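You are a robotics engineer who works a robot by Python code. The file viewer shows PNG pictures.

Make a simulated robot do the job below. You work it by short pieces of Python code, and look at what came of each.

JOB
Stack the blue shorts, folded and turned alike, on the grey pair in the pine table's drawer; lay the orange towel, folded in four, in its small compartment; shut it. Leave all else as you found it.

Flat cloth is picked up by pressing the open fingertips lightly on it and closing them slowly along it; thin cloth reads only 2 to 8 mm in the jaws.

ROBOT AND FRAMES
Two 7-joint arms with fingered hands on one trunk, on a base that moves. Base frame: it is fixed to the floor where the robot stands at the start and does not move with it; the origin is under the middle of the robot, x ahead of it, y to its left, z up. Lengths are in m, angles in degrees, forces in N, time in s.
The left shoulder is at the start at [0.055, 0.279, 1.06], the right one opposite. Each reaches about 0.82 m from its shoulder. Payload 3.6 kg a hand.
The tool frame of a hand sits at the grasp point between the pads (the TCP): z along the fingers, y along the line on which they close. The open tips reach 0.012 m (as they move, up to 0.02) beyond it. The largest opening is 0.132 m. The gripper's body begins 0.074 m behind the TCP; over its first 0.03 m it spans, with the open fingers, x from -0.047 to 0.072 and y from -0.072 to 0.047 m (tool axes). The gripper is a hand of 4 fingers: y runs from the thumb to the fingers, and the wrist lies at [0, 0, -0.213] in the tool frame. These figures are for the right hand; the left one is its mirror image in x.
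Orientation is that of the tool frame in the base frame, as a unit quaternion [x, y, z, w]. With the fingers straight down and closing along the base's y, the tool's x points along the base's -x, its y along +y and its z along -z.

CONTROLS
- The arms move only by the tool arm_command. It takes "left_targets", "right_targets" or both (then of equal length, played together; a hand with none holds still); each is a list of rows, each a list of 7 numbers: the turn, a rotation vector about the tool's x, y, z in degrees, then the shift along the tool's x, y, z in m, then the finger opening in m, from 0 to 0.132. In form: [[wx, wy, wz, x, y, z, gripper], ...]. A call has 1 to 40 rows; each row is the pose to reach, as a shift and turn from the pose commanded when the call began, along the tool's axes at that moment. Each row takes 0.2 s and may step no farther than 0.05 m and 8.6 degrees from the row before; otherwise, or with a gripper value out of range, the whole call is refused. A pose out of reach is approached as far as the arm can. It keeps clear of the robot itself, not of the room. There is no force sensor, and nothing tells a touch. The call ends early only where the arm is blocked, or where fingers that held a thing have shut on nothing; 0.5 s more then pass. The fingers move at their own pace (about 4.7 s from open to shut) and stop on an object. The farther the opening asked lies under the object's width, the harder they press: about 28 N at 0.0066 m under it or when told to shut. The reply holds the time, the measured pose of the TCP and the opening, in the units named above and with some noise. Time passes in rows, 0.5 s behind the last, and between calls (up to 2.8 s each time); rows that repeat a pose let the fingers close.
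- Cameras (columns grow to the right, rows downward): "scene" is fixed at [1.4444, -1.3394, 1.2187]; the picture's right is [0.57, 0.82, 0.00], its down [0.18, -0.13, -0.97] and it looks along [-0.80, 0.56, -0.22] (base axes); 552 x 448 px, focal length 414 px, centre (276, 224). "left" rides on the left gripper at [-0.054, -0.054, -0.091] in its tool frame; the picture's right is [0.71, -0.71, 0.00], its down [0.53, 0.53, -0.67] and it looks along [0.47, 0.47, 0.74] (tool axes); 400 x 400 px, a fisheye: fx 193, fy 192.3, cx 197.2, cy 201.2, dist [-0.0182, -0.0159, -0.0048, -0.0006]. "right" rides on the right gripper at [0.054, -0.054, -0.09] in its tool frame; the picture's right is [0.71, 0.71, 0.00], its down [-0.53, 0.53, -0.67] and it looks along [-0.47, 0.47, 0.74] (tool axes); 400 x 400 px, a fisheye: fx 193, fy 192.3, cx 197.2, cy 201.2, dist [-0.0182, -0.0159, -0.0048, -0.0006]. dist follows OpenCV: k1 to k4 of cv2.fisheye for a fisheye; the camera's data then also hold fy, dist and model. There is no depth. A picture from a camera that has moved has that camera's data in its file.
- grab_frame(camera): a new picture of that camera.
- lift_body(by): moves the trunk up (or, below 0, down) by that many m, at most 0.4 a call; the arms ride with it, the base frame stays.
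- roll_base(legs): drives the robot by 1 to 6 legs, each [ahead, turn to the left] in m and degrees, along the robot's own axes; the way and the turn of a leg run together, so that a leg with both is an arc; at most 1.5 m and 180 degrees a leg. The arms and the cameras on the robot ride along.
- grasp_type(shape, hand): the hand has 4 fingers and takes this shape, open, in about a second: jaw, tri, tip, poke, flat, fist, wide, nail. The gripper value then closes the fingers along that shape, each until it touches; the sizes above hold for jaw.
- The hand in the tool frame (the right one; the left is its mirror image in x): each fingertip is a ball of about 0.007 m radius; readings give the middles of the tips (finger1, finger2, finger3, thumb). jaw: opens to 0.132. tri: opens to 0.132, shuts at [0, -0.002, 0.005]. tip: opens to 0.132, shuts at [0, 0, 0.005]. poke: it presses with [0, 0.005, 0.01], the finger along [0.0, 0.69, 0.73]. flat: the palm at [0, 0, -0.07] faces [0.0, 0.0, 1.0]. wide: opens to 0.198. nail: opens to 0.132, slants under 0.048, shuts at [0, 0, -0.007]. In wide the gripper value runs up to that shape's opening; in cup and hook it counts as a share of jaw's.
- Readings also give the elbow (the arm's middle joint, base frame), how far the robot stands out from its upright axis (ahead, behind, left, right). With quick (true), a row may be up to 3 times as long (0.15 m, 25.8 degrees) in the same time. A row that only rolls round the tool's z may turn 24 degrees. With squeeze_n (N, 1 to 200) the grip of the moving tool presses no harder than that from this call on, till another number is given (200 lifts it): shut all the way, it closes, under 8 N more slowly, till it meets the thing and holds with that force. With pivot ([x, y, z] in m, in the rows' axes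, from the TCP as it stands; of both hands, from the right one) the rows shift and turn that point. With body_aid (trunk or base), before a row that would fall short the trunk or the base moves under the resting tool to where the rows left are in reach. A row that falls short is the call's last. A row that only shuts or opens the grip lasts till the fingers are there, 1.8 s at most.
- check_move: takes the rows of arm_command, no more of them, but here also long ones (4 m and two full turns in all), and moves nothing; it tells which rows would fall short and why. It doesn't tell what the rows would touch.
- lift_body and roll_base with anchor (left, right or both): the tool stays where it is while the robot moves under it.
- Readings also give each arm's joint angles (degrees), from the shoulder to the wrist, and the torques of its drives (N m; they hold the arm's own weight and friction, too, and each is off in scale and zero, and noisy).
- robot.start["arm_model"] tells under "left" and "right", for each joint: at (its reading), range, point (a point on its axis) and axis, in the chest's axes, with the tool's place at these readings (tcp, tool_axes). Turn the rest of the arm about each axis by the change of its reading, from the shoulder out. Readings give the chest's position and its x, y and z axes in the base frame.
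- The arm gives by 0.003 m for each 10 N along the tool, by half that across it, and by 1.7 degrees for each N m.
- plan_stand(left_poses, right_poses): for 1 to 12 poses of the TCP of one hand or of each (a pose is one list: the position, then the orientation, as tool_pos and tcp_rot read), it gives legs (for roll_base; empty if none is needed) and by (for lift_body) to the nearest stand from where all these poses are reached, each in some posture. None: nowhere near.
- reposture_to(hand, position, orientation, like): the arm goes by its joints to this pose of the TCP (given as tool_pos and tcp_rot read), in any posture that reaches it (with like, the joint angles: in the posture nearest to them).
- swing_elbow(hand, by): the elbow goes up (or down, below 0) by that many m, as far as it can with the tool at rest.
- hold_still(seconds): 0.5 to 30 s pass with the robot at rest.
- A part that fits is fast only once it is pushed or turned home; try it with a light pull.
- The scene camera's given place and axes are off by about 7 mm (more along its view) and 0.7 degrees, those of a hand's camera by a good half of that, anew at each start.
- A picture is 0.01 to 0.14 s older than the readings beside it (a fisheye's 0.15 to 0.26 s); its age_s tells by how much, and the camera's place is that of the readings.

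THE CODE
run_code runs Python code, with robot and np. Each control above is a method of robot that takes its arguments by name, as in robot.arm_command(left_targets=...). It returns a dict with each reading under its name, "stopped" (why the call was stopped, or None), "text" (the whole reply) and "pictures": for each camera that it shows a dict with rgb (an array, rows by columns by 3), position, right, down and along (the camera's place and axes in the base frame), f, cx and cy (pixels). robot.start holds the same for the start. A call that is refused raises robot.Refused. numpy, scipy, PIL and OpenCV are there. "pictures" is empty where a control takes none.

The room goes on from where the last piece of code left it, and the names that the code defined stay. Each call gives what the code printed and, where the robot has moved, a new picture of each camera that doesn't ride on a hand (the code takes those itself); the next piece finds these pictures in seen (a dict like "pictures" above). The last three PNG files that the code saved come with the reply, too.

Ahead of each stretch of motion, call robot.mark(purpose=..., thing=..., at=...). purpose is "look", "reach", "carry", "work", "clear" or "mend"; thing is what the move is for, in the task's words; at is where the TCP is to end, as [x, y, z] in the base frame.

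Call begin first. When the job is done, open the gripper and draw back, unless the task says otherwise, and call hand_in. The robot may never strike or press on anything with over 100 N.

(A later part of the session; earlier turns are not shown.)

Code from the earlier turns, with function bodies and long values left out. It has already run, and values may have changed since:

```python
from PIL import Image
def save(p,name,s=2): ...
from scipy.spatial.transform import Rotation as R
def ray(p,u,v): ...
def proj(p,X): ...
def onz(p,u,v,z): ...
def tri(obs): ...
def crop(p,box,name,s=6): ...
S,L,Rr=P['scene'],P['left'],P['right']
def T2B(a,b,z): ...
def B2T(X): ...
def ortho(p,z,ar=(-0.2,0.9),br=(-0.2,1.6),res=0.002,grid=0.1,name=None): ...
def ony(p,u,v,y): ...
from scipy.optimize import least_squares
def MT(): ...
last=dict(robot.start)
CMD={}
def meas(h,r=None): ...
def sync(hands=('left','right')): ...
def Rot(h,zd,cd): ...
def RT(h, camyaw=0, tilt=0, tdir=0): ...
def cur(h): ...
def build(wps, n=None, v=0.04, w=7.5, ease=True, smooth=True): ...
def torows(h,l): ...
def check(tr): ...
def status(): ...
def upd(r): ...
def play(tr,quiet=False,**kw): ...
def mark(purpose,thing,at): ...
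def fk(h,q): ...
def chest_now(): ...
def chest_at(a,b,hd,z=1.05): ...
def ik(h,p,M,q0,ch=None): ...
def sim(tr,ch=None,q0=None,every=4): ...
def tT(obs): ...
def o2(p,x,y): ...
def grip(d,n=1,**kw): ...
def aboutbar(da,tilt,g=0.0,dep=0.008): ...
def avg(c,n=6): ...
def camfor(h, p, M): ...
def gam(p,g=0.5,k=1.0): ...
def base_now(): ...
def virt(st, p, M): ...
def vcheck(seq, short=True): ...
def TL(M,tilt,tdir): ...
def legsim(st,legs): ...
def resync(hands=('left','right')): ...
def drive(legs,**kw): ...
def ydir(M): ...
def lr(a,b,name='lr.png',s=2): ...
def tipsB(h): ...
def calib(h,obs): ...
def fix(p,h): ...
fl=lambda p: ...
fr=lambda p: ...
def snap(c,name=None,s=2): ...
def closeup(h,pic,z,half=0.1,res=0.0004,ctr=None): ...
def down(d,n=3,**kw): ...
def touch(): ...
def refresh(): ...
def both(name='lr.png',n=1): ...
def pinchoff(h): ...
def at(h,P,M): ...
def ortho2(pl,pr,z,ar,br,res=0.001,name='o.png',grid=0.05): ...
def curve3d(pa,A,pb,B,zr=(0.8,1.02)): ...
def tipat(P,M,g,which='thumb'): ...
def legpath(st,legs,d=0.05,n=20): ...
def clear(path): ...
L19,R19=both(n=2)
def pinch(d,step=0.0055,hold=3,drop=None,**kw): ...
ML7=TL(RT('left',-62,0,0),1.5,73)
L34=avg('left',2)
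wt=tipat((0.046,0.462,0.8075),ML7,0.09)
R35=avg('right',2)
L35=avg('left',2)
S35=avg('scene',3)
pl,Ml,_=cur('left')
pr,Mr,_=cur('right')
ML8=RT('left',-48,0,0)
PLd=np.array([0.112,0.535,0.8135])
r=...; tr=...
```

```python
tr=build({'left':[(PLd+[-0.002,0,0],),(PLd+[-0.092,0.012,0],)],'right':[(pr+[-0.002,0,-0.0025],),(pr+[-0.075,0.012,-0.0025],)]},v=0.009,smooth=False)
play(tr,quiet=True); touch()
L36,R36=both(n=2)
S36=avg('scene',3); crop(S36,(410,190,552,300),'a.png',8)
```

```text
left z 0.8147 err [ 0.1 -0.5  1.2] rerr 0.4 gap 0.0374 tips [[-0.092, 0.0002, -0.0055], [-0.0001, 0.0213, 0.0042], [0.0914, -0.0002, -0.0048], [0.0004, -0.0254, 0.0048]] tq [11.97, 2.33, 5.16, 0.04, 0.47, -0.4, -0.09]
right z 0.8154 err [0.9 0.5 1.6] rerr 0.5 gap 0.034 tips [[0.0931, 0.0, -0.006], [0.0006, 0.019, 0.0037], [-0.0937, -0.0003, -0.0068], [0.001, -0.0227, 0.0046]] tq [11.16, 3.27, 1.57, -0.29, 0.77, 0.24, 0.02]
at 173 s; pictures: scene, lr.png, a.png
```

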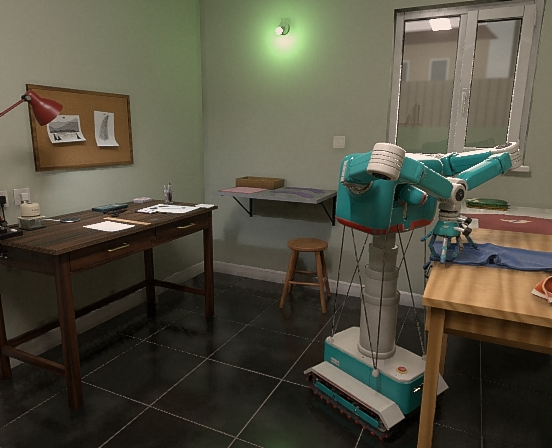

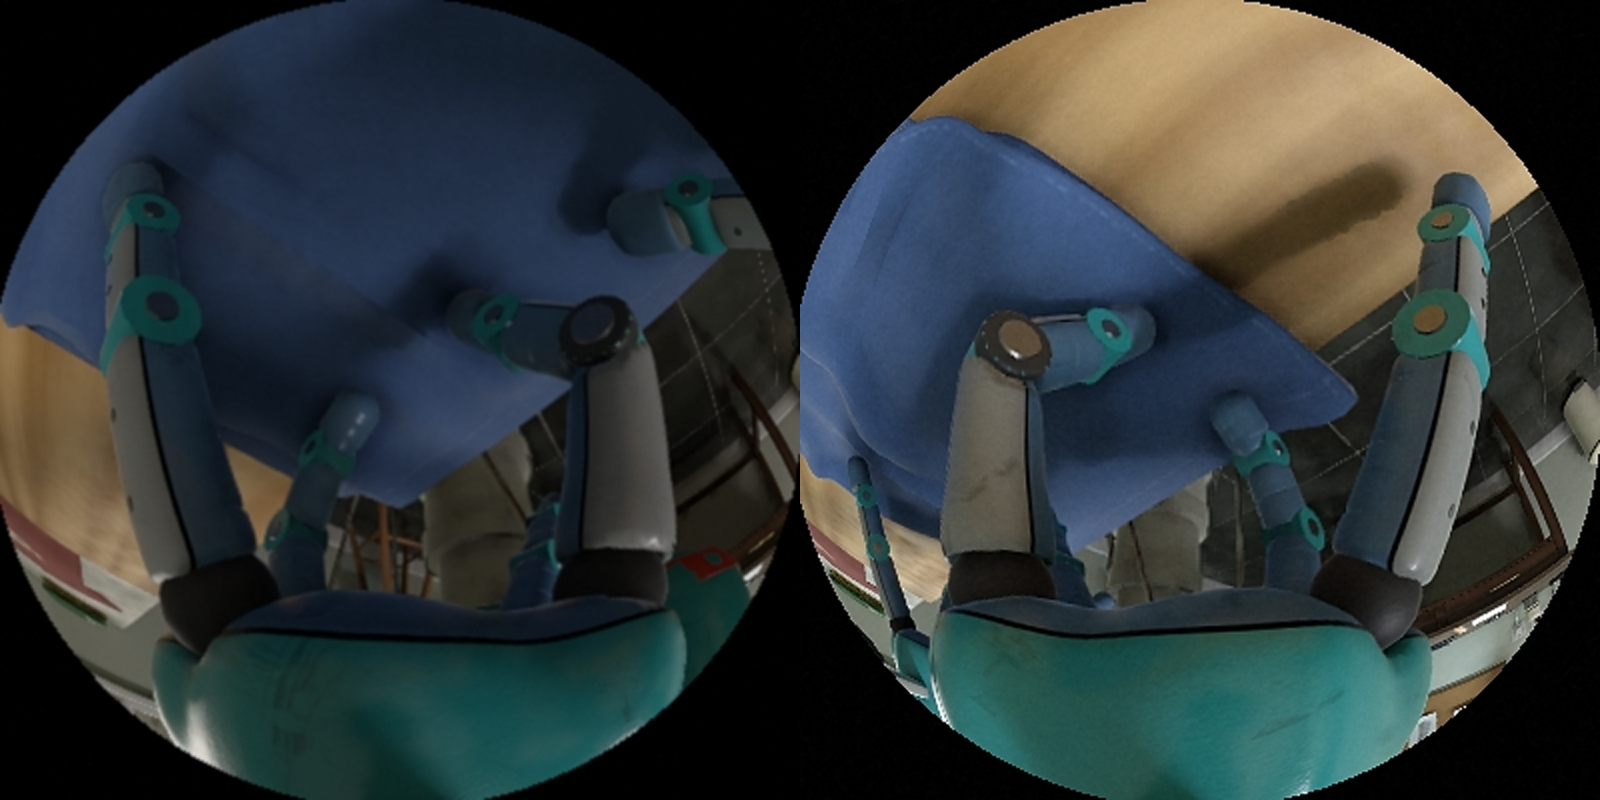

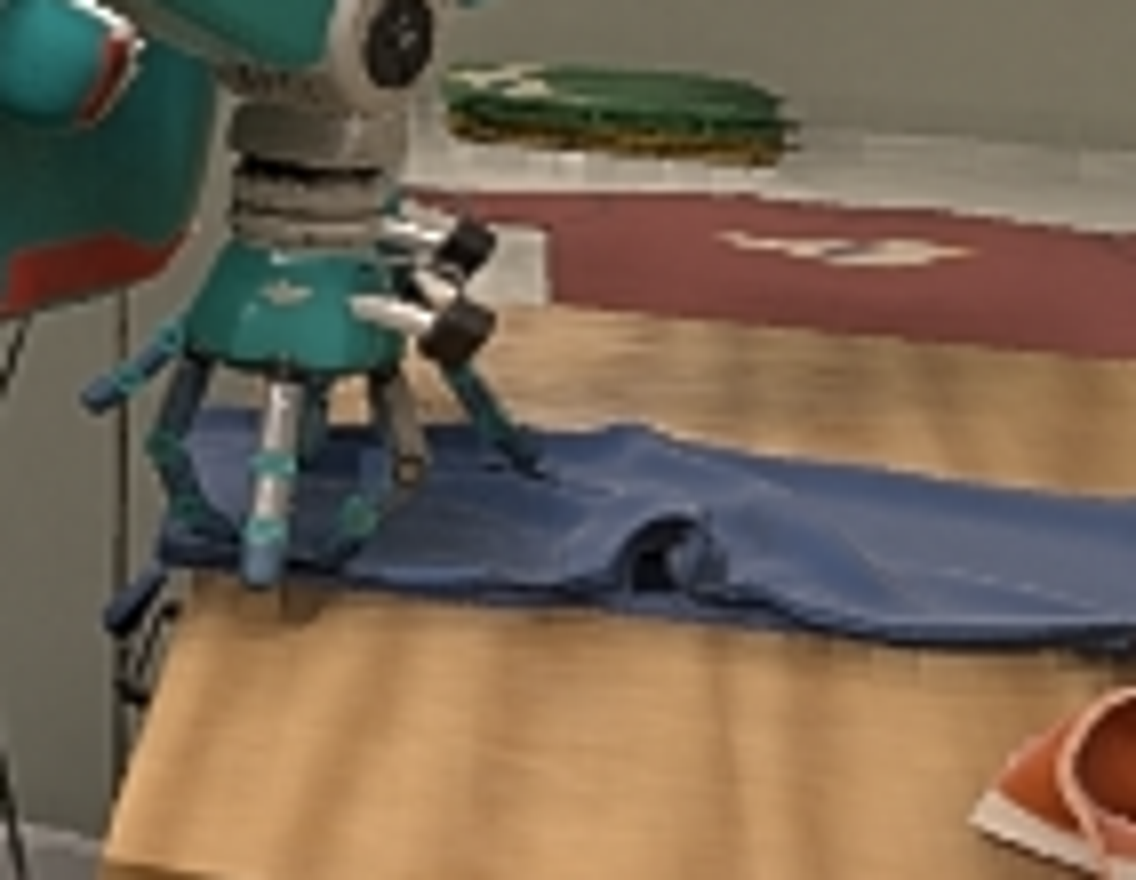

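```python
for nm,(x,y) in dict(desk1=(228,1228),desk2=(630,955),stool=(845,922)).items(): print(nm,B2T(onz(S,x/3,y/3,0)))
print('cabinet',B2T(onz(*o2(R19,1520-800,485),0)),B2T(onz(*o2(R19,1440-800,640),0)),'wall',B2T(onz(*o2(R19,1300-800,112),0)),B2T(onz(*o2(R19,1520-800,175),0)))
ST4=np.array([-0.575,0.635,0.0]); b0=base_now()
def f(x):
    return (legpath(b0,[(-0.09,12),(x[0],x[1]),(x[2],-b0[2]-12-x[1])])[-1]-ST4)[:2].tolist()+[(x[0]+0.03)*0.05]
s=least_squares(f,[-0.03,50,-0.22],x_scale=[0.1,30,0.1]).x
legs4=[(-0.09,12),(s[0],s[1]),(s[2],-b0[2]-12-s[1])]; pth=legpath(b0,legs4); print(legs4,pth[-1]); print(clear(pth)[::4].T)
pl,Ml,_=cur('left'); pr,Mr,_=cur('right')
mark('clear','blue shorts',pl+[0,0,0.1])
play(build({'left':[(pl+[0,0,0.04],Ml,0.06),(pl+[0.06,0.05,0.14],Ml,0.09)],'right':[(pr+[0,0,0.04],Mr,0.05),(pr+[-0.02,-0.03,0.11],RT('right',-35,10,-20),0.08)]},v=0.03))
L37,R37=both(n=2)
```

```text
desk1 [-1.4155  0.0209  0.    ]
desk2 [-1.3785  1.0428  0.    ]
stool [-1.0165  1.3985  0.    ]
cabinet [-0.3702 -1.0959  0.    ] [-1.2293 -1.1826  0.    ] wall [ 0.6171 -0.025   0.    ] [ 0.7057 -0.8142  0.    ]
[(-0.09, 12), (np.float64(-0.03), np.float64(52.92317032711792)), (np.float64(-0.23119359918821264), np.float64(-38.32317032711792))] [-0.575  0.635  0.   ]
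[[ 0.079  0.075  0.069  0.062  0.054  0.055  0.084  0.125  0.155  0.172
   0.177  0.225  0.266  0.298  0.321  0.339]
 [-0.042 -0.061 -0.081 -0.101 -0.122 -0.143 -0.169 -0.2   -0.199 -0.183
  -0.171 -0.221 -0.276 -0.336 -0.387 -0.415]]
left T [0.0798 0.5972 0.953 ] err [-0.0002  0.0002 -0.0005] rerr 0.3 gap 0.0881 q [113.6, 40.9, -80.2, 114.5, -68.0, 81.2, 29.1] elb [0.2062 0.8538 1.202 ]
right T [-0.0028  0.3467  0.9227] err [-0.0008 -0.0003 -0.0011] rerr 0.2 gap 0.0792 q [108.2, 73.6, -89.3, 132.8, -82.1, 74.2, 43.9] elb [-0.236   0.1569  1.1902]
base [-0.2429  0.7062] hd -26.6 chest [-0.2288  0.7001  1.05  ] t 175.1
at 175 s; pictures: scene, lr.png
```

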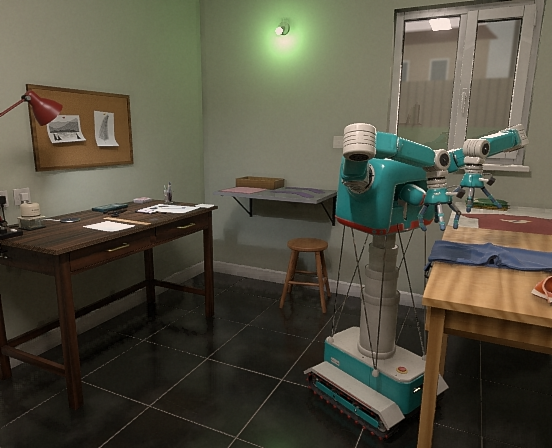

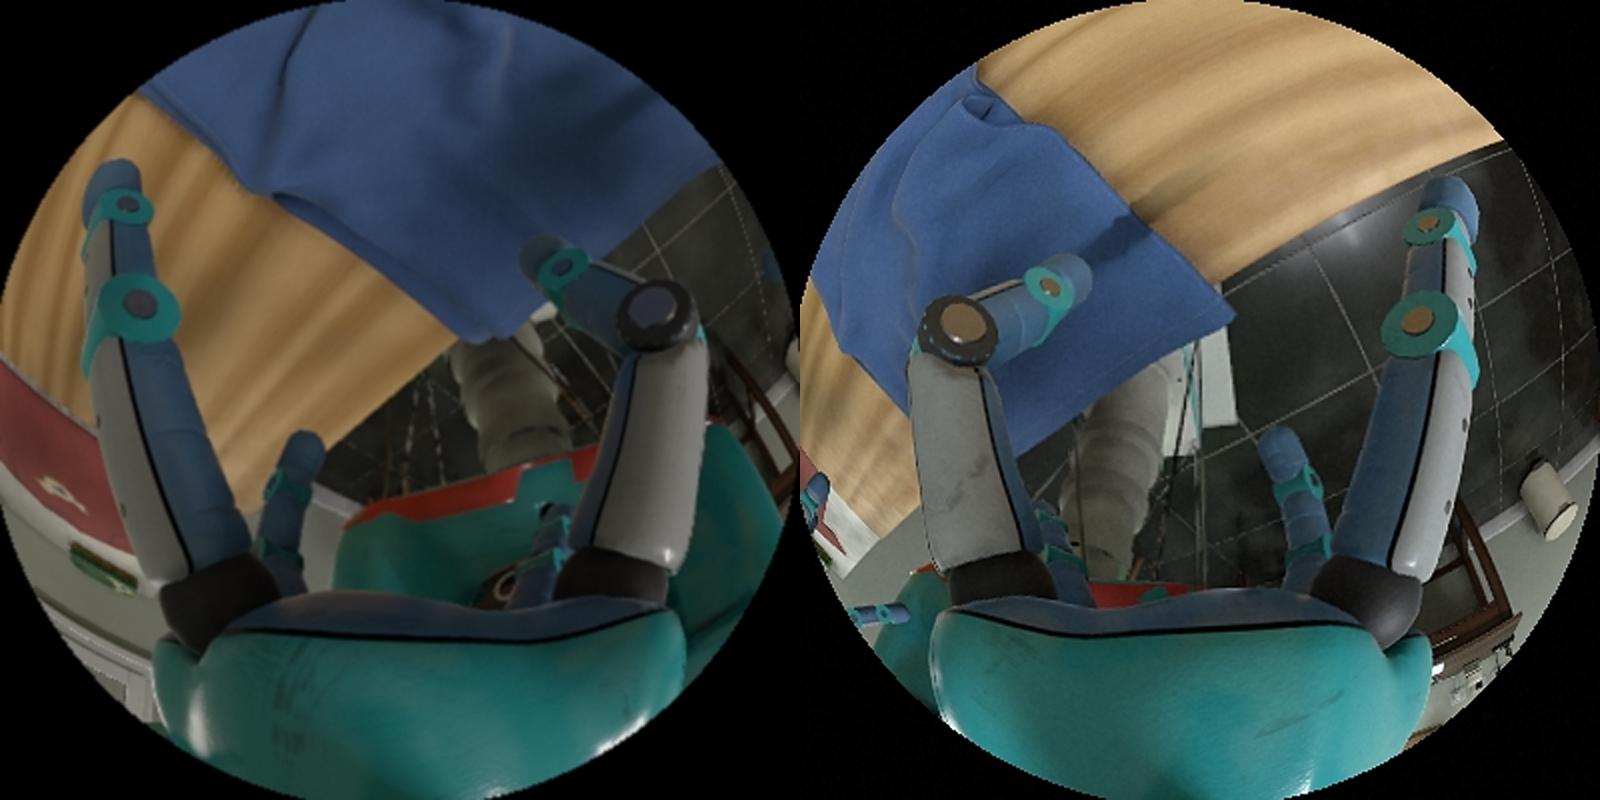

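```python
ST4=(-0.575,0.635,0.0)
def dv(h,st0=None):
    # present robot-relative pose, expressed at stand ST4
    b=base_now(); p,Mx,_=cur(h); Z=R.from_euler('z',ST4[2]-b[2],degrees=True).as_matrix()
    return Z@(p-[b[0],b[1],0])+[ST4[0],ST4[1],0],Z@Mx
print(dv('left')[0],dv('right')[0])
BAR=np.array([-0.036,0.503,0.716])
Lwait=((-0.10,0.72,1.0),RT('left',-30,35,-30))
for tl in (45,52):
    print('handle',tl)
    vcheck([(ST4,{'right':aboutbar(-0.06,tl)[:2],'left':Lwait}),(ST4,{'right':aboutbar(0,tl)[:2],'left':Lwait}),(ST4,{'right':aboutbar(-0.1,tl-15)[:2],'left':Lwait}),(ST4,{'right':aboutbar(-0.25,15)[:2],'left':Lwait}),(ST4,{'right':aboutbar(-0.30,5)[:2],'left':Lwait}),(ST4,{'right':aboutbar(-0.35,0)[:2],'left':Lwait})])
```

```text
[-0.2373  0.6819  0.9535] [-0.1987  0.4217  0.9238]
handle 45
every row is in reach
handle 52
every row is in reach
at 175 s; pictures: scene
```

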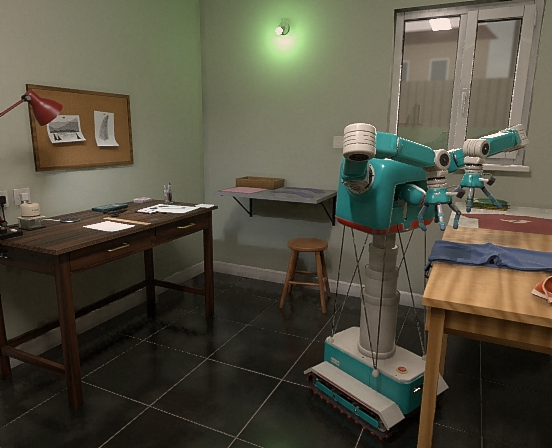

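```python
ST4=np.array([-0.70,0.62,0.0]); b0=base_now()
def f(x):
    return (legpath(b0,[(-0.09,12),(-0.05,x[0]),(x[1],-b0[2]-12-x[0])])[-1]-ST4)[:2]
s=least_squares(f,[45,-0.3],x_scale=[30,0.1]).x
legs4=[(-0.09,12),(-0.05,s[0]),(s[1],-b0[2]-12-s[0])]; pth=legpath(b0,legs4); print(legs4,pth[-1],clear(pth)[:,0].min())
mark('reach','drawer handle',aboutbar(-0.06,52)[0])
drive(legs4)
for h in ('left','right'):
    r=robot.grasp_type(shape='jaw',hand=h); upd(r); CMD[h][2]=0.132
L38,R38=both(n=1)
```

```text
[(-0.09, 12), (-0.05, np.float64(45.56739757539844)), (np.float64(-0.33556684781881574), np.float64(-30.967397575398433))] [-0.7   0.62  0.  ] 0.052
left T [-0.3554  0.6831  0.9525] err [0. 0. 0.] rerr 0.0 gap 0.0882 q [113.6, 40.7, -80.2, 114.5, -68.1, 81.2, 29.2] elb [-0.3571  0.9697  1.202 ]
right T [-0.3177  0.423   0.9221] err [0. 0. 0.] rerr 0.0 gap 0.0794 q [108.0, 73.7, -89.1, 132.9, -82.3, 74.0, 44.0] elb [-0.4418  0.1486  1.19  ]
base [-0.6942  0.6405] hd -0.2 chest [-0.6773  0.6386  1.0502] t 180.7
at 182 s; pictures: scene, lr.png
```

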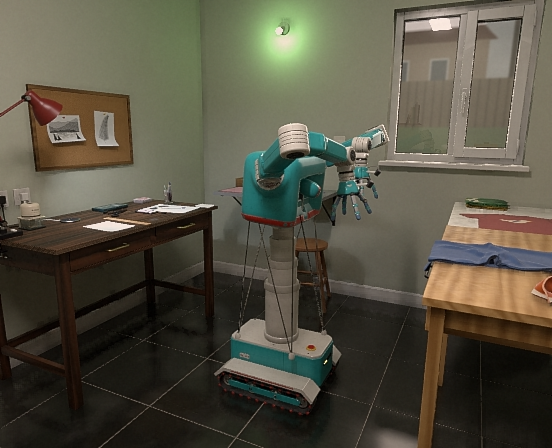

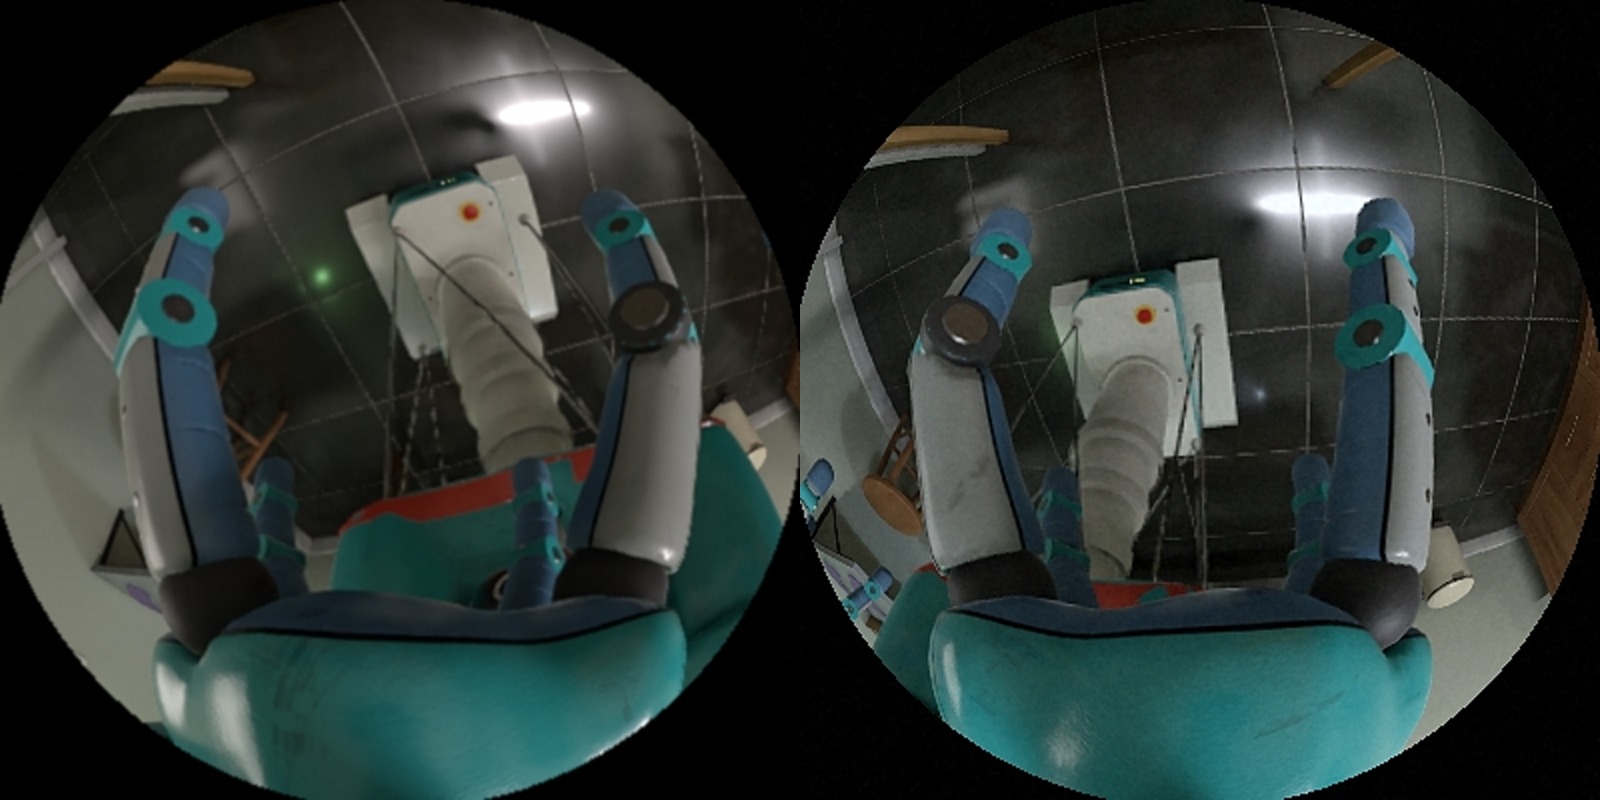

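```python
TH=55
g=aboutbar(0,TH,0.048); pre=(g[0]-0.06*g[1][:,2],g[1],0.05)
Lwait=((-0.17,0.70,1.02),RT('left',-20,48,-20),0.132)
tr=build({'right':[pre],'left':[Lwait]},v=0.035,w=5)
sim(tr,every=5); r=check(tr)
if 'fall short' not in r['text']:
    play(tr)
    L39,R39=both(n=2)
    print('bar',[np.round(B2T(onz(R39,197,v,0.716)),4) for v in (140,150,160)], proj(R39,T2B(*BAR))*2)
```

```text
right 0 [-0.309  0.426  0.915] [107.  72. -90. 132. -86.  73.  45.] e 0.0 0.0 elb [-0.44  0.15  1.19]
right 5 [-0.198  0.463  0.834] [  96.   56.  -97.  121. -125.   68.   57.] e 0.0 0.0 elb [-0.37  0.2   1.13]
right 10 [-0.088  0.5    0.753] [  84.   38. -102.   96. -159.   63.   65.] e 0.0 0.0 elb [-0.34  0.27  1.03]
right 11 [-0.079  0.503  0.746] [  83.   37. -102.   93. -162.   62.   66.] e 0.0 0.0 elb [-0.34  0.27  1.02]
left 0 [-0.348  0.684  0.955] [114.  41. -80. 114. -70.  81.  29.] e 0.0 0.0 elb [-0.36  0.97  1.2 ]
left 5 [-0.263  0.692  0.986] [115.  48. -82. 116. -89.  74.  29.] e 0.0 0.0 elb [-0.37  1.01  1.21]
left 10 [-0.177  0.699  1.017] [ 111.   53.  -84.  116. -114.   65.   33.] e 0.0 0.0 elb [-0.38  1.03  1.2 ]
left 11 [-0.17  0.7   1.02] [ 111.   53.  -84.  116. -116.   65.   34.] e 0.0 0.0 elb [-0.38  1.04  1.2 ]
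every row is in reach
left fingertips at the last pose, as now bent (base frame): [[0.358, 0.134, 1.055], [0.291, 0.121, 0.978], [0.309, 0.019, 0.978], [0.377, 0.032, 1.055]]
right fingertips at the last pose, as now bent (base frame): [[0.564, -0.071, 0.781], [0.513, -0.104, 0.701], [0.461, -0.016, 0.7], [0.512, 0.014, 0.785]]
left T [-0.1697  0.7     1.0201] err [ 0.0003 -0.      0.0001] rerr 0.1 gap 0.1313 q [111.3, 53.1, -83.8, 116.3, -115.9, 64.8, 33.8] elb [-0.3775  1.0354  1.1989]
right T [-0.0788  0.5032  0.7457] err [-0.0002  0.0002 -0.0001] rerr 0.2 gap 0.0476 q [83.5, 36.6, -102.7, 93.7, -161.8, 62.3, 66.2] elb [-0.3393  0.275   1.026 ]
base [-0.6942  0.6405] hd -0.2 chest [-0.6773  0.6386  1.0498] t 185.5
bar [array([-0.0226,  0.5014,  0.716 ]), array([-0.0324,  0.5014,  0.716 ]), array([-0.0417,  0.5014,  0.716 ])] [390.0119 307.5304]
at 185 s; pictures: scene, lr.png
```

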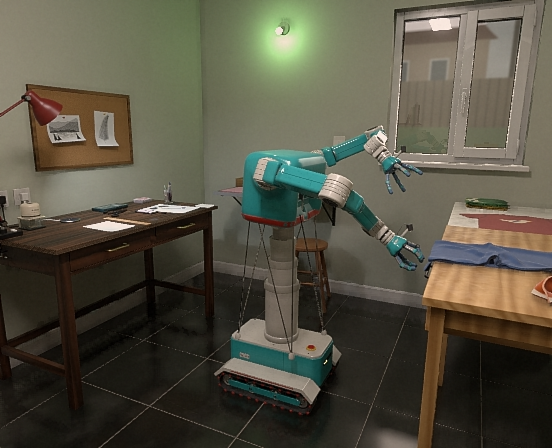

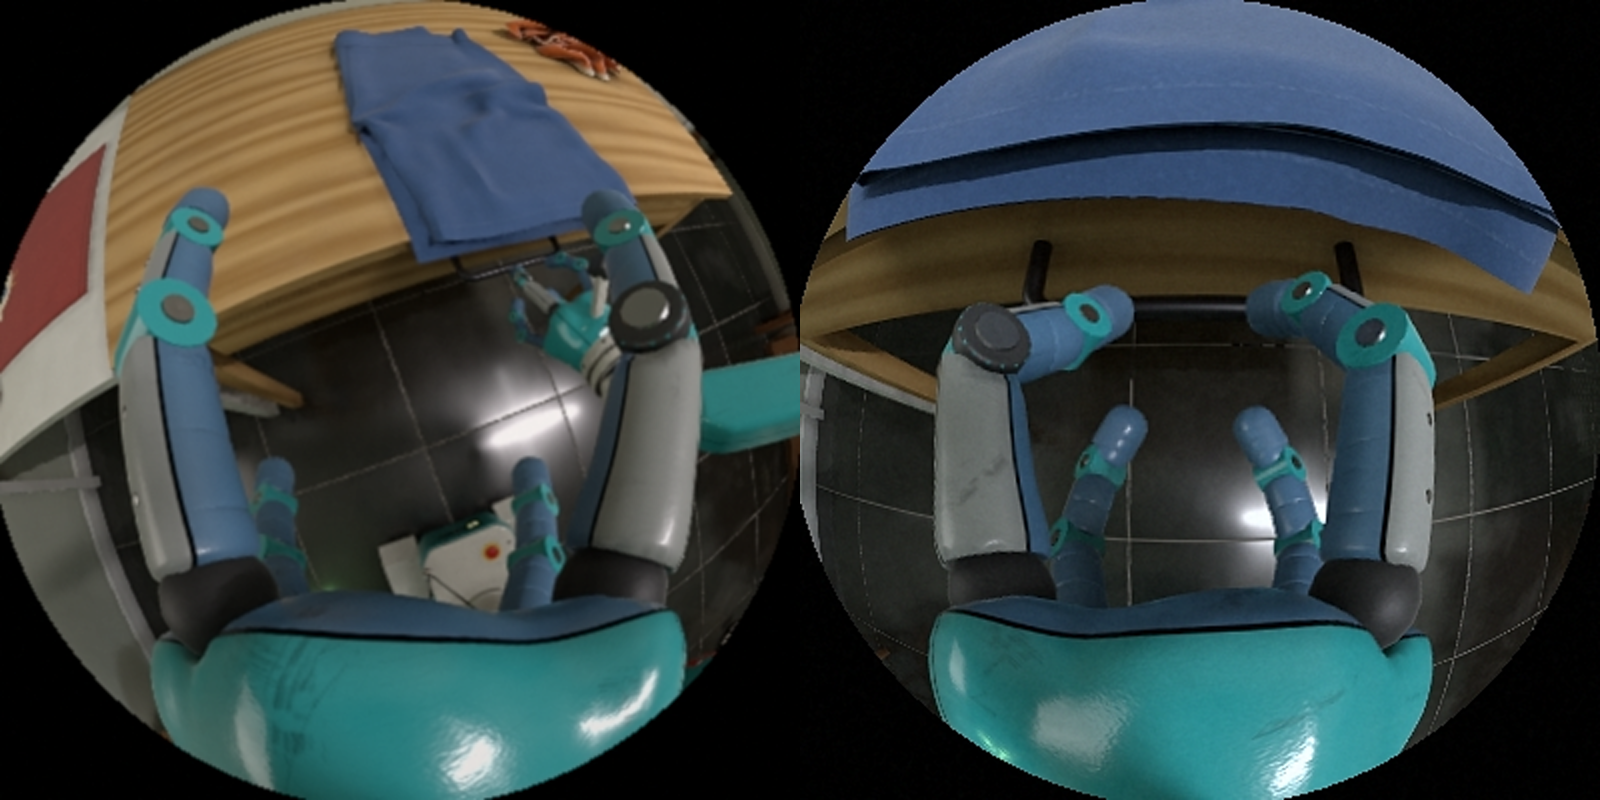

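```python
g=aboutbar(0,53,0.046)
mark('reach','drawer handle',g[0])
tr=build({'right':[g]},v=0.02); r=check(tr)
if 'fall short' not in r['text']:
    play(tr,quiet=True)
    R40=snap('right','r.png')
    mark('work','drawer',aboutbar(-0.30,22)[0])
    grip({'right':0.0},squeeze_n=22,quiet=True); touch()
    tr=build({'right':[aboutbar(-0.08,42),aboutbar(-0.30,22)]},v=0.022); r=check(tr)
    if 'fall short' not in r['text']:
        play(tr); L41=snap('left','l.png')
```

```text
every row is in reach
right fingertips at the last pose, as now bent (base frame): [[0.575, -0.032, 0.725], [0.554, -0.044, 0.692], [0.534, -0.009, 0.692], [0.555, 0.004, 0.724]]
left z 1.0201 err [ 0.1 -0.   0.1] rerr 0.3 gap 0.1313 tips [[-0.0733, 0.0001, 0.0052], [0.0, 0.0728, 0.0051], [0.0728, -0.0008, 0.0049], [0.0001, -0.0725, 0.0043]] tq [13.71, 3.38, 6.41, -1.59, -0.5, -0.08, -0.08]
right z 0.7111 err [-0.3  0.3 -0.1] rerr 0.2 gap 0.0 tips [[0.0068, -0.0003, 0.0061], [-0.0005, 0.0078, 0.006], [-0.0065, -0.0005, 0.0066], [-0.0003, -0.008, 0.0064]] tq [18.48, 5.0, 3.08, -0.9, -0.26, 0.07, 0.01]
every row is in reach
right fingertips at the last pose, as now bent (base frame): [[0.299, -0.178, 0.705], [0.291, -0.183, 0.701], [0.287, -0.174, 0.7], [0.294, -0.168, 0.705]]
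left T [-0.1696  0.7     1.0199] err [ 0.0004  0.     -0.0001] rerr 0.3 gap 0.1313 q [111.3, 53.1, -83.7, 116.3, -115.8, 64.9, 33.9] elb [-0.3775  1.0354  1.1989]
right T [-0.3312  0.5034  0.7085] err [ 0.0018  0.0004 -0.0001] rerr 0.3 gap 0.0 q [82.9, 41.4, -103.1, 129.5, -136.5, 76.1, 72.4] elb [-0.3469  0.2505  1.0321]
base [-0.6942  0.6405] hd -0.2 chest [-0.6769  0.6388  1.0497] t 193.1
at 193 s; pictures: scene, r.png, l.png
```

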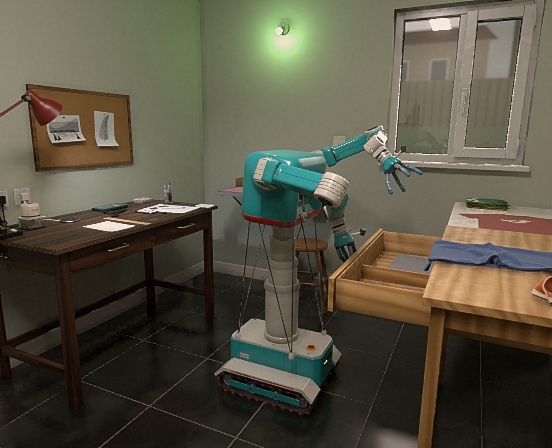

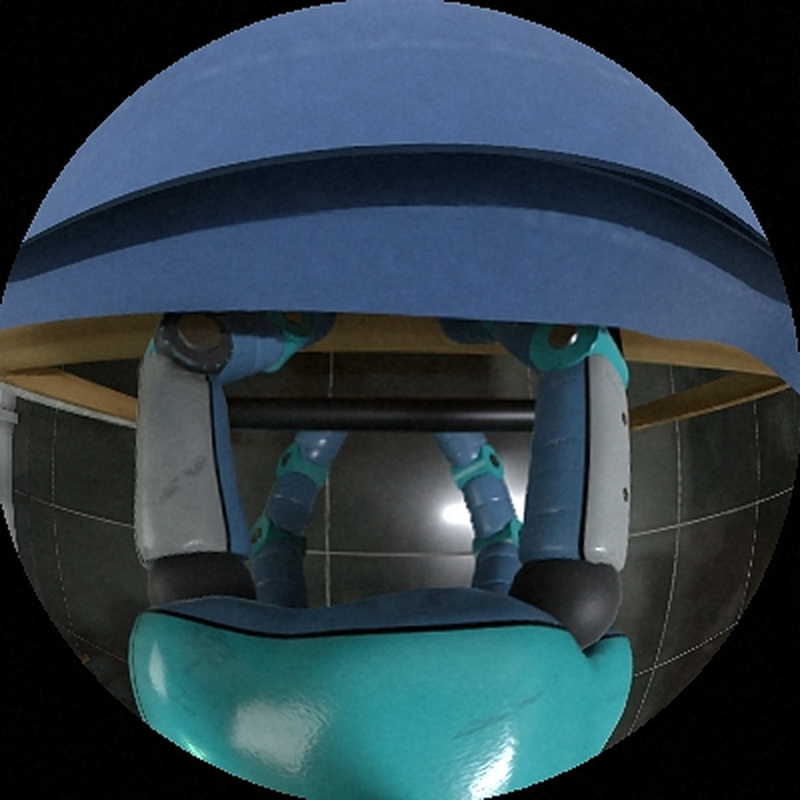

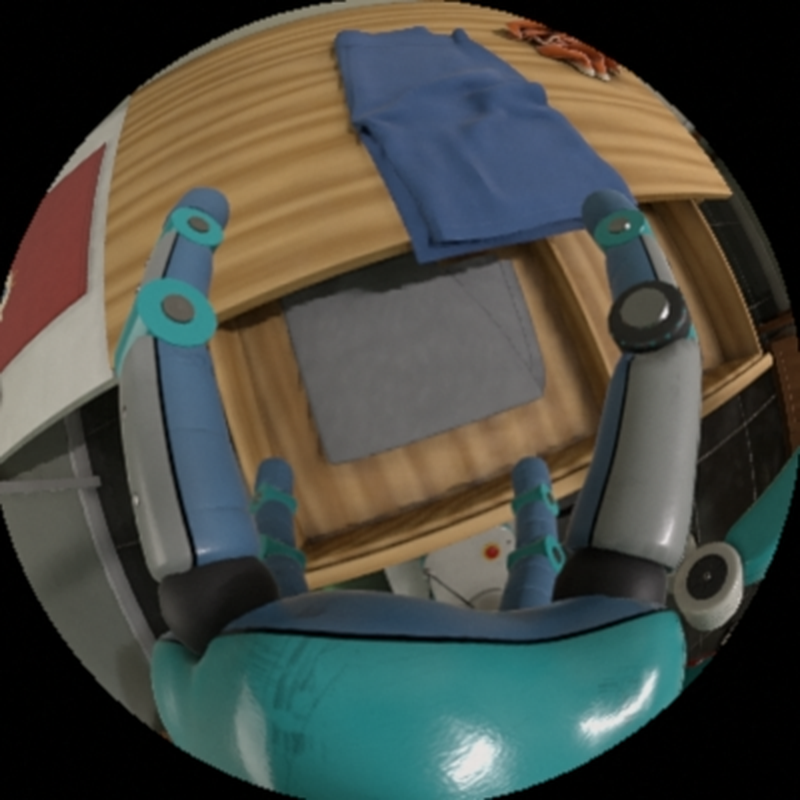

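```python
PULL=0.30
mark('work','drawer',aboutbar(-0.405,20)[0])
for d in np.arange(0.315,0.41,0.015):
    r=play(build({'right':[aboutbar(-d,21)]},n=2,ease=False),quiet=True)
    e=B2T(meas('right')[0])-cur('right')[0]; print(round(d,3),np.round(e*1000,1),last['right_finger_gap'],last['right_joint torques'])
    PULL=d
    if e[0]>0.004 or last['right_finger_gap']>0.004 or r['stopped']: break
L42,R42=both(n=3)
```

```text
0.315 [ 2.5  0.5 -0.3] 0.0 [13.15, 3.7, 2.6, 2.3, 1.15, 0.24, 0.07]
0.33 [ 2.   0.6 -0.3] 0.0 [13.4, 3.58, 2.28, 2.36, 1.03, 0.34, 0.09]
0.345 [ 1.8  0.6 -0.4] 0.0 [12.73, 3.7, 2.12, 2.85, 1.11, 0.31, 0.1]
0.36 [ 2.2  0.7 -0.2] 0.0 [12.18, 3.48, 2.58, 2.9, 0.98, 0.07, 0.07]
0.375 [ 1.9  0.4 -0.6] 0.0 [11.87, 3.75, 2.24, 2.62, 0.94, 0.19, 0.1]
0.39 [ 1.4  0.5 -0.6] 0.0 [11.91, 2.37, 1.72, 3.07, 1.03, 0.19, 0.04]
0.405 [ 4.8  0.6 -0.5] 0.0 [9.77, 2.22, 1.15, 4.19, 2.11, -0.73, -0.03]
at 199 s; pictures: scene, lr.png
```

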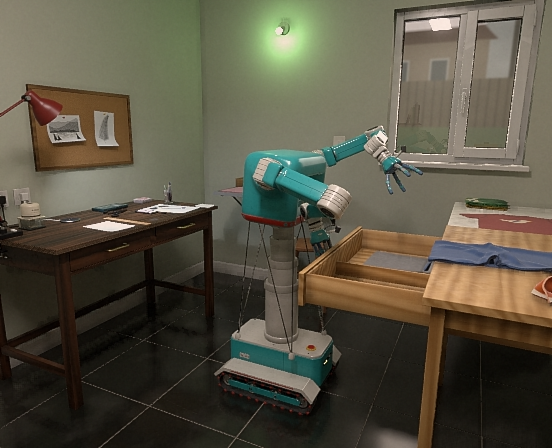

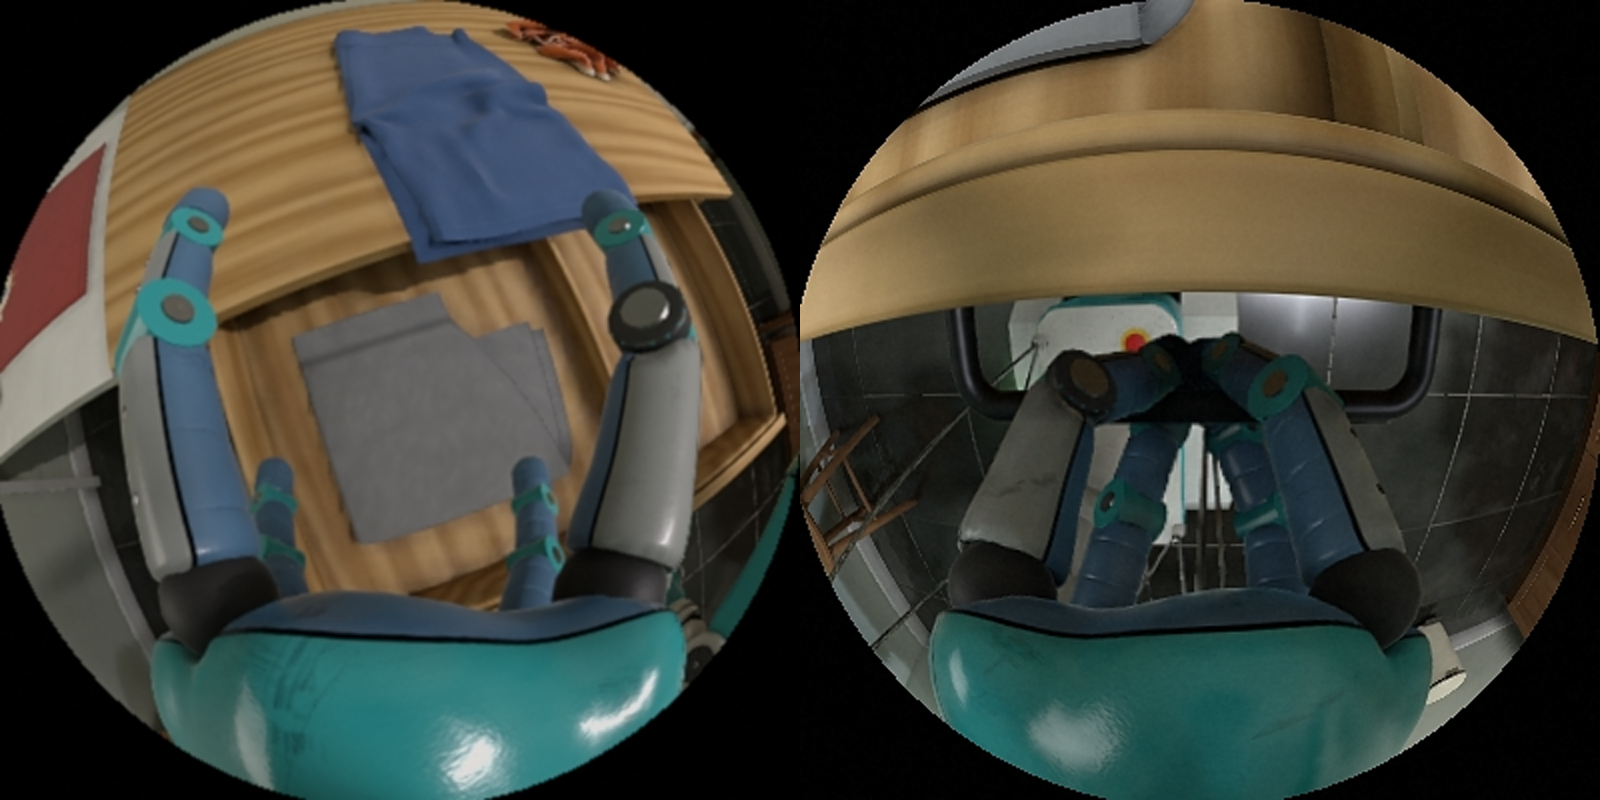

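```python
ortho(gam(L42,.8),0.672,ar=(-0.42,0.05),br=(0.05,0.95),res=0.0008,name='o.png',grid=0.05)
tT([o2(L42,357,543),o2(L41,330,463)][:1]+[(avg('scene',1),366,264)])
mark('clear','drawer handle',(-0.40,0.36,0.92))
g=aboutbar(-0.400,25,0.034)
play({'right':[(aboutbar(-0.402,23)[0],aboutbar(-0.402,23)[1],0.015),g,g]},quiet=True); touch()
```

```text
[-0.3091  0.8094  0.5914] [[np.float64(1.9), np.float64(3.6)], [np.float64(2.5), np.float64(0.6)]]
left z 1.0200 err [-0.2  0.1  0. ] rerr 0.1 gap 0.1313 tips [[-0.0733, 0.0001, 0.0052], [0.0, 0.0728, 0.0051], [0.0728, -0.0008, 0.0049], [0.0001, -0.0725, 0.0043]] tq [13.87, 3.08, 6.07, -1.69, -0.54, -0.09, -0.06]
right z 0.7092 err [-0.5 -0.5  0.5] rerr 0.4 gap 0.0338 tips [[0.0212, -0.0003, 0.0051], [-0.0003, 0.0208, 0.0059], [-0.0221, -0.0001, 0.0061], [0.0007, -0.0247, 0.0049]] tq [12.91, 4.12, 2.55, 1.58, -0.32, 0.17, 0.02]
at 200 s; pictures: scene, o.png
```

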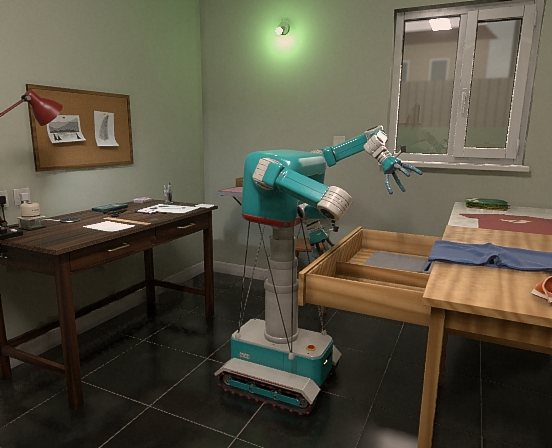

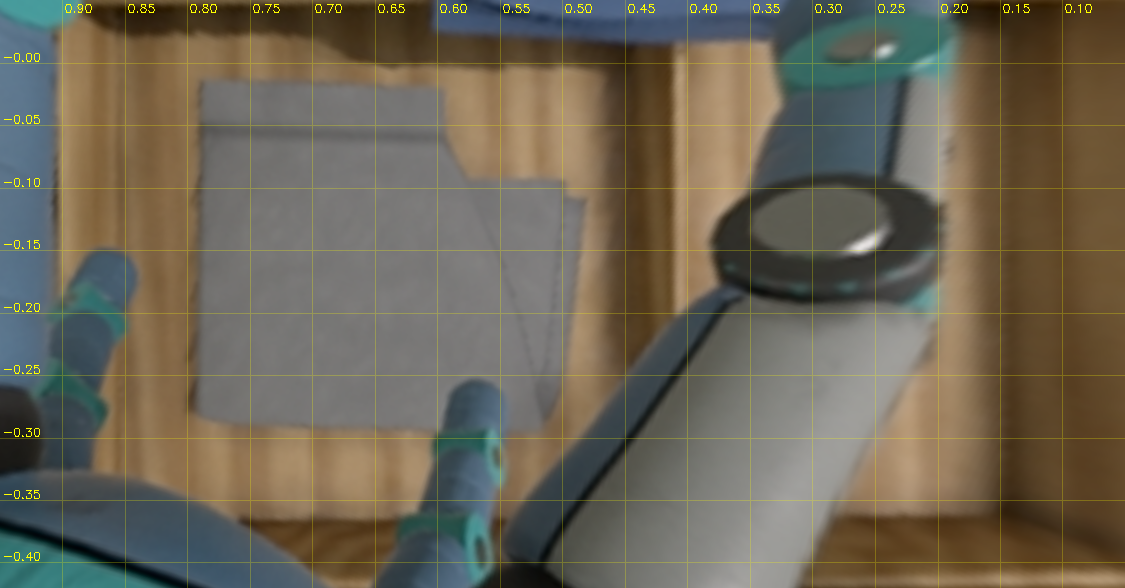

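```python
tT([o2(R39,390,200),o2(R40,390,311)]); tT([o2(R39,390,124),o2(R40,390,146)])
print('edge',[np.round(B2T(onz(*o2(R39,390,200),z)),3) for z in (0.77,0.78,0.79)])
g=cur('right')
MRs=RT('right',75,52,75)
tr=build({'right':[(g[0]-0.05*g[1][:,2],g[1],0.036),((-0.38,0.44,0.87),RT('right',25,25,40),0.05),((-0.24,0.33,0.90),MRs,0.06)]},v=0.035,w=7)
sim(tr,every=4); r=check(tr)
if 'fall short' not in r['text']:
    play(tr,quiet=True)
    mark('reach','blue shorts',(-0.02,0.47,0.79))
    drive([(0.075,0)])
    L43,R43=both(n=2)
```

```text
[-0.0372  0.5027  0.7814] [[np.float64(0.3), np.float64(0.0)], [np.float64(-0.5), np.float64(-0.1)]]
[-0.0415  0.5024  0.81  ] [[np.float64(0.4), np.float64(0.2)], [np.float64(-1.8), np.float64(-0.8)]]
edge [array([-0.026,  0.503,  0.77 ]), array([-0.036,  0.503,  0.78 ]), array([-0.045,  0.503,  0.79 ])]
right 0 [-0.441  0.503  0.721] [ 142.  -20. -138.  142. -156.   46.  170.] e 4.1 0.8 elb [-0.47  0.61  1.18]
right 4 [-0.418  0.472  0.835] [ 149.   24. -145.  142. -132.   15.   98.] e 42.2 12.0 elb [-0.45  0.42  1.32]
right 8 [-0.346  0.412  0.883] [ 137.   85. -145.  142.  -97.   23.   -8.] e 11.1 3.3 elb [-0.52  0.12  1.23]
right 12 [-0.279  0.359  0.898] [ 112.   98. -124.  124.  -41.   28.  -98.] e 0.0 0.0 elb [-0.56  0.08  1.17]
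right 15 [-0.24  0.33  0.9 ] [  98.   93. -112.  107.  -17.   43. -134.] e 0.0 0.0 elb [-0.53  0.08  1.15]
right hand would fall short: row 1, 2, 3, 4, 5, 6, 7, 8, 9, 10, 11, 12, 13, 14, 15, 16 (row 1: joint 4 at its end (1 is at the shoulder); short by 0.012 m and 0.0 degrees; another posture of the arm reaches the last pose; with body_aid the robot looks for a place from which the rows are in reach)
right fingertips at the last pose, as now bent (base frame): [[0.469, -0.261, 0.909], [0.474, -0.279, 0.885], [0.445, -0.287, 0.884], [0.437, -0.269, 0.911]]
at 200 s; pictures: scene
```

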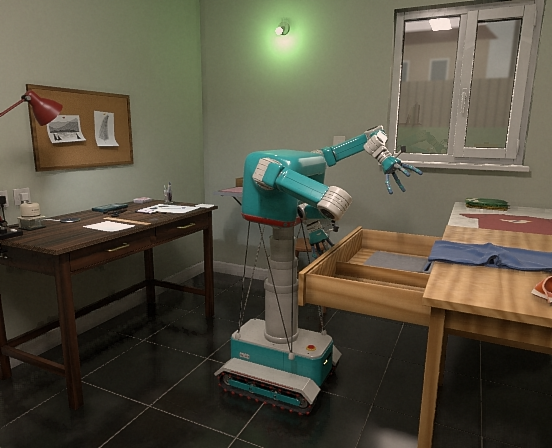

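```python
print(last['right_joint angles'])
tr=build({'right':[((-0.434,0.503,0.74),RT('right',0,17,0),0.036),((-0.42,0.50,0.795),RT('right',5,6,0),0.04),((-0.32,0.43,0.86),RT('right',35,18,75),0.05),((-0.22,0.34,0.90),MRs,0.06)]},v=0.035,w=7)
sim(tr,every=3); r=check(tr)
if 'fall short' not in r['text']:
    play(tr,quiet=True)
    mark('reach','blue shorts',(-0.02,0.47,0.79))
    drive([(0.075,0)])
    L43,R43=both(n=2)
```

```text
[76.9, 31.6, -108.4, 143.8, -147.4, 96.0, 90.0]
right 0 [-0.434  0.503  0.719] [ 136.  -12. -140.  142. -156.   46.  161.] e 0.5 0.1 elb [-0.43  0.58  1.18]
right 3 [-0.416  0.499  0.801] [ 149.   14. -145.  142. -152.   10.  131.] e 0.0 0.0 elb [-0.45  0.48  1.3 ]
right 6 [-0.354  0.456  0.845] [ 139.   52. -145.  137.  -87.   20.   19.] e 0.0 0.0 elb [-0.43  0.26  1.29]
right 9 [-0.298  0.413  0.87 ] [ 126.   77. -133.  128.  -67.   31.  -36.] e 0.0 0.0 elb [-0.48  0.14  1.23]
right 12 [-0.256  0.376  0.89 ] [ 111.   89. -119.  119.  -48.   33.  -81.] e 0.0 0.0 elb [-0.51  0.1   1.18]
right 15 [-0.224  0.344  0.9  ] [  93.   91. -104.  105.  -23.   42. -124.] e 0.0 0.0 elb [-0.52  0.08  1.15]
right 16 [-0.22  0.34  0.9 ] [  91.   90. -102.  103.  -20.   43. -130.] e 0.0 0.0 elb [-0.51  0.08  1.14]
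right hand would fall short: row 2, 3, 4, 5, 6, 7, 8, 9, 10, 11, 12, 13, 14, 15, 16, 17 (row 2: the arm would meet the robot's body; short by 0.019 m and 5.0 degrees; another posture of the arm reaches the last pose; with body_aid the robot looks for a place from which the rows are in reach)
right fingertips at the last pose, as now bent (base frame): [[0.481, -0.243, 0.909], [0.486, -0.26, 0.885], [0.457, -0.268, 0.884], [0.449, -0.25, 0.911]]
at 200 s; pictures: scene
```

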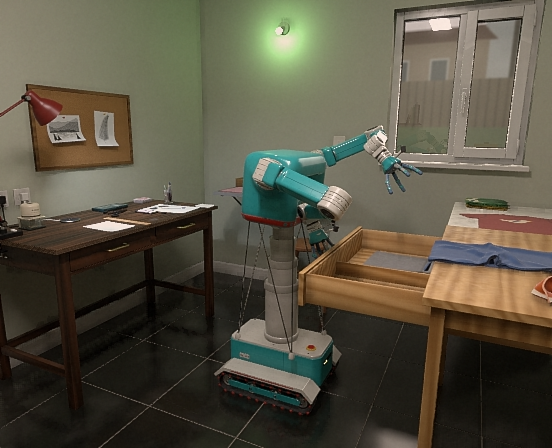

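```python
r=robot.lift_body(by=0.085); upd(r); resync(); status(); print(last['chest axes'])
tr=build({'right':[((-0.37,0.48,0.82),RT('right',12,16,10),0.04),((-0.30,0.42,0.86),RT('right',40,22,65),0.05),((-0.22,0.34,0.90),MRs,0.06)]},v=0.035,w=7)
sim(tr,every=3); r=check(tr)
```

```text
left T [-0.17    0.6997  1.1043] err [0. 0. 0.] rerr 0.0 gap 0.1313 q [90.4, 46.6, -61.2, 114.1, -122.8, 80.1, 23.2] elb [-0.3599  1.0354  1.1981]
right T [-0.4324  0.5025  0.7936] err [0. 0. 0.] rerr 0.0 gap 0.0346 q [53.6, 35.8, -90.6, 143.0, -154.8, 105.7, 67.9] elb [-0.4117  0.2352  0.9829]
base [-0.6942  0.6405] hd -0.2 chest [-0.686   0.6385  1.1342] t 202.0
[[0.8609, 0.5075, -0.0346], [-0.5078, 0.8615, 0.0], [0.0298, 0.0176, 0.9994]]
right 0 [-0.42   0.499  0.799] [  38.   36.  -73.  142. -158.  109.   46.] e 0.2 0.0 elb [-0.47  0.22  0.93]
right 3 [-0.351  0.468  0.83 ] [  44.   50.  -58.  135. -131.   92.   20.] e 0.0 0.0 elb [-0.46  0.16  1.  ]
right 6 [-0.308  0.428  0.856] [  42.   63.  -49.  127. -111.   73.  -15.] e 0.0 0.0 elb [-0.49  0.11  1.05]
right 9 [-0.269  0.39   0.876] [ 36.  71. -40. 118. -94.  59. -51.] e 0.0 0.0 elb [-0.52  0.08  1.06]
right 12 [-0.233  0.354  0.894] [ 28.  69. -29. 104. -74.  58. -91.] e 0.0 0.0 elb [-0.54  0.08  1.04]
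right 14 [-0.22  0.34  0.9 ] [  27.   65.  -25.   96.  -67.   63. -107.] e 0.0 0.0 elb [-0.54  0.09  1.03]
every row is in reach
right fingertips at the last pose, as now bent (base frame): [[0.482, -0.241, 0.91], [0.488, -0.26, 0.883], [0.456, -0.27, 0.884], [0.45, -0.25, 0.91]]
at 202 s; pictures: scene
```

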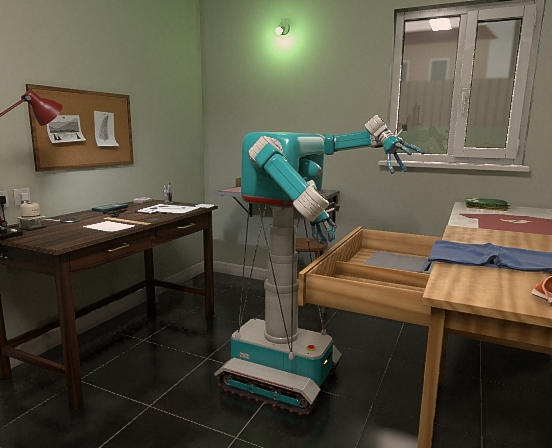

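```python
play(tr,quiet=True)
MLh=RT('left',-25,62,-25)
MLs=RT('left',-75,52,-75)
MRd=RT('right',85,33,85); MLd=RT('left',-85,33,-85)
ST5=(-0.615,0.64,0)
Rw=((-0.145,0.33,0.90),MRs)
vcheck([(ST5,{'left':((-0.08,0.50,0.83),MLh),'right':Rw}),(ST5,{'left':((-0.018,0.475,0.797),MLh),'right':Rw}),
        (ST5,{'left':((-0.235,0.51,0.84),RT('left',-25,35,-25)),'right':((-0.08,0.30,0.86),MRs)}),
        (ST5,{'left':((-0.235,0.51,0.84),RT('left',-25,35,-25)),'right':((-0.035,0.41,0.795),MRs)}),
        (ST5,{'left':((-0.15,0.70,0.87),RT('left',-55,45,-55)),'right':((-0.035,0.41,0.795),MRs)}),
        (ST5,{'left':((-0.035,0.64,0.79),MLs),'right':((-0.035,0.41,0.795),MRs)}),
        (ST5,{'left':((-0.06,0.77,1.0),MLd),'right':((-0.06,0.53,1.0),MRd)}),
        (ST5,{'left':((-0.28,0.77,0.70),MLd),'right':((-0.28,0.53,0.70),MRd)})])
```

```text
left hand would fall short: row 2 (row 2: the arm would meet the robot's body; short by 0.034 m and 0.0 degrees; another posture of the arm reaches the last pose; with body_aid the robot looks for a place from which the rows are in reach)
at 206 s; pictures: scene
```

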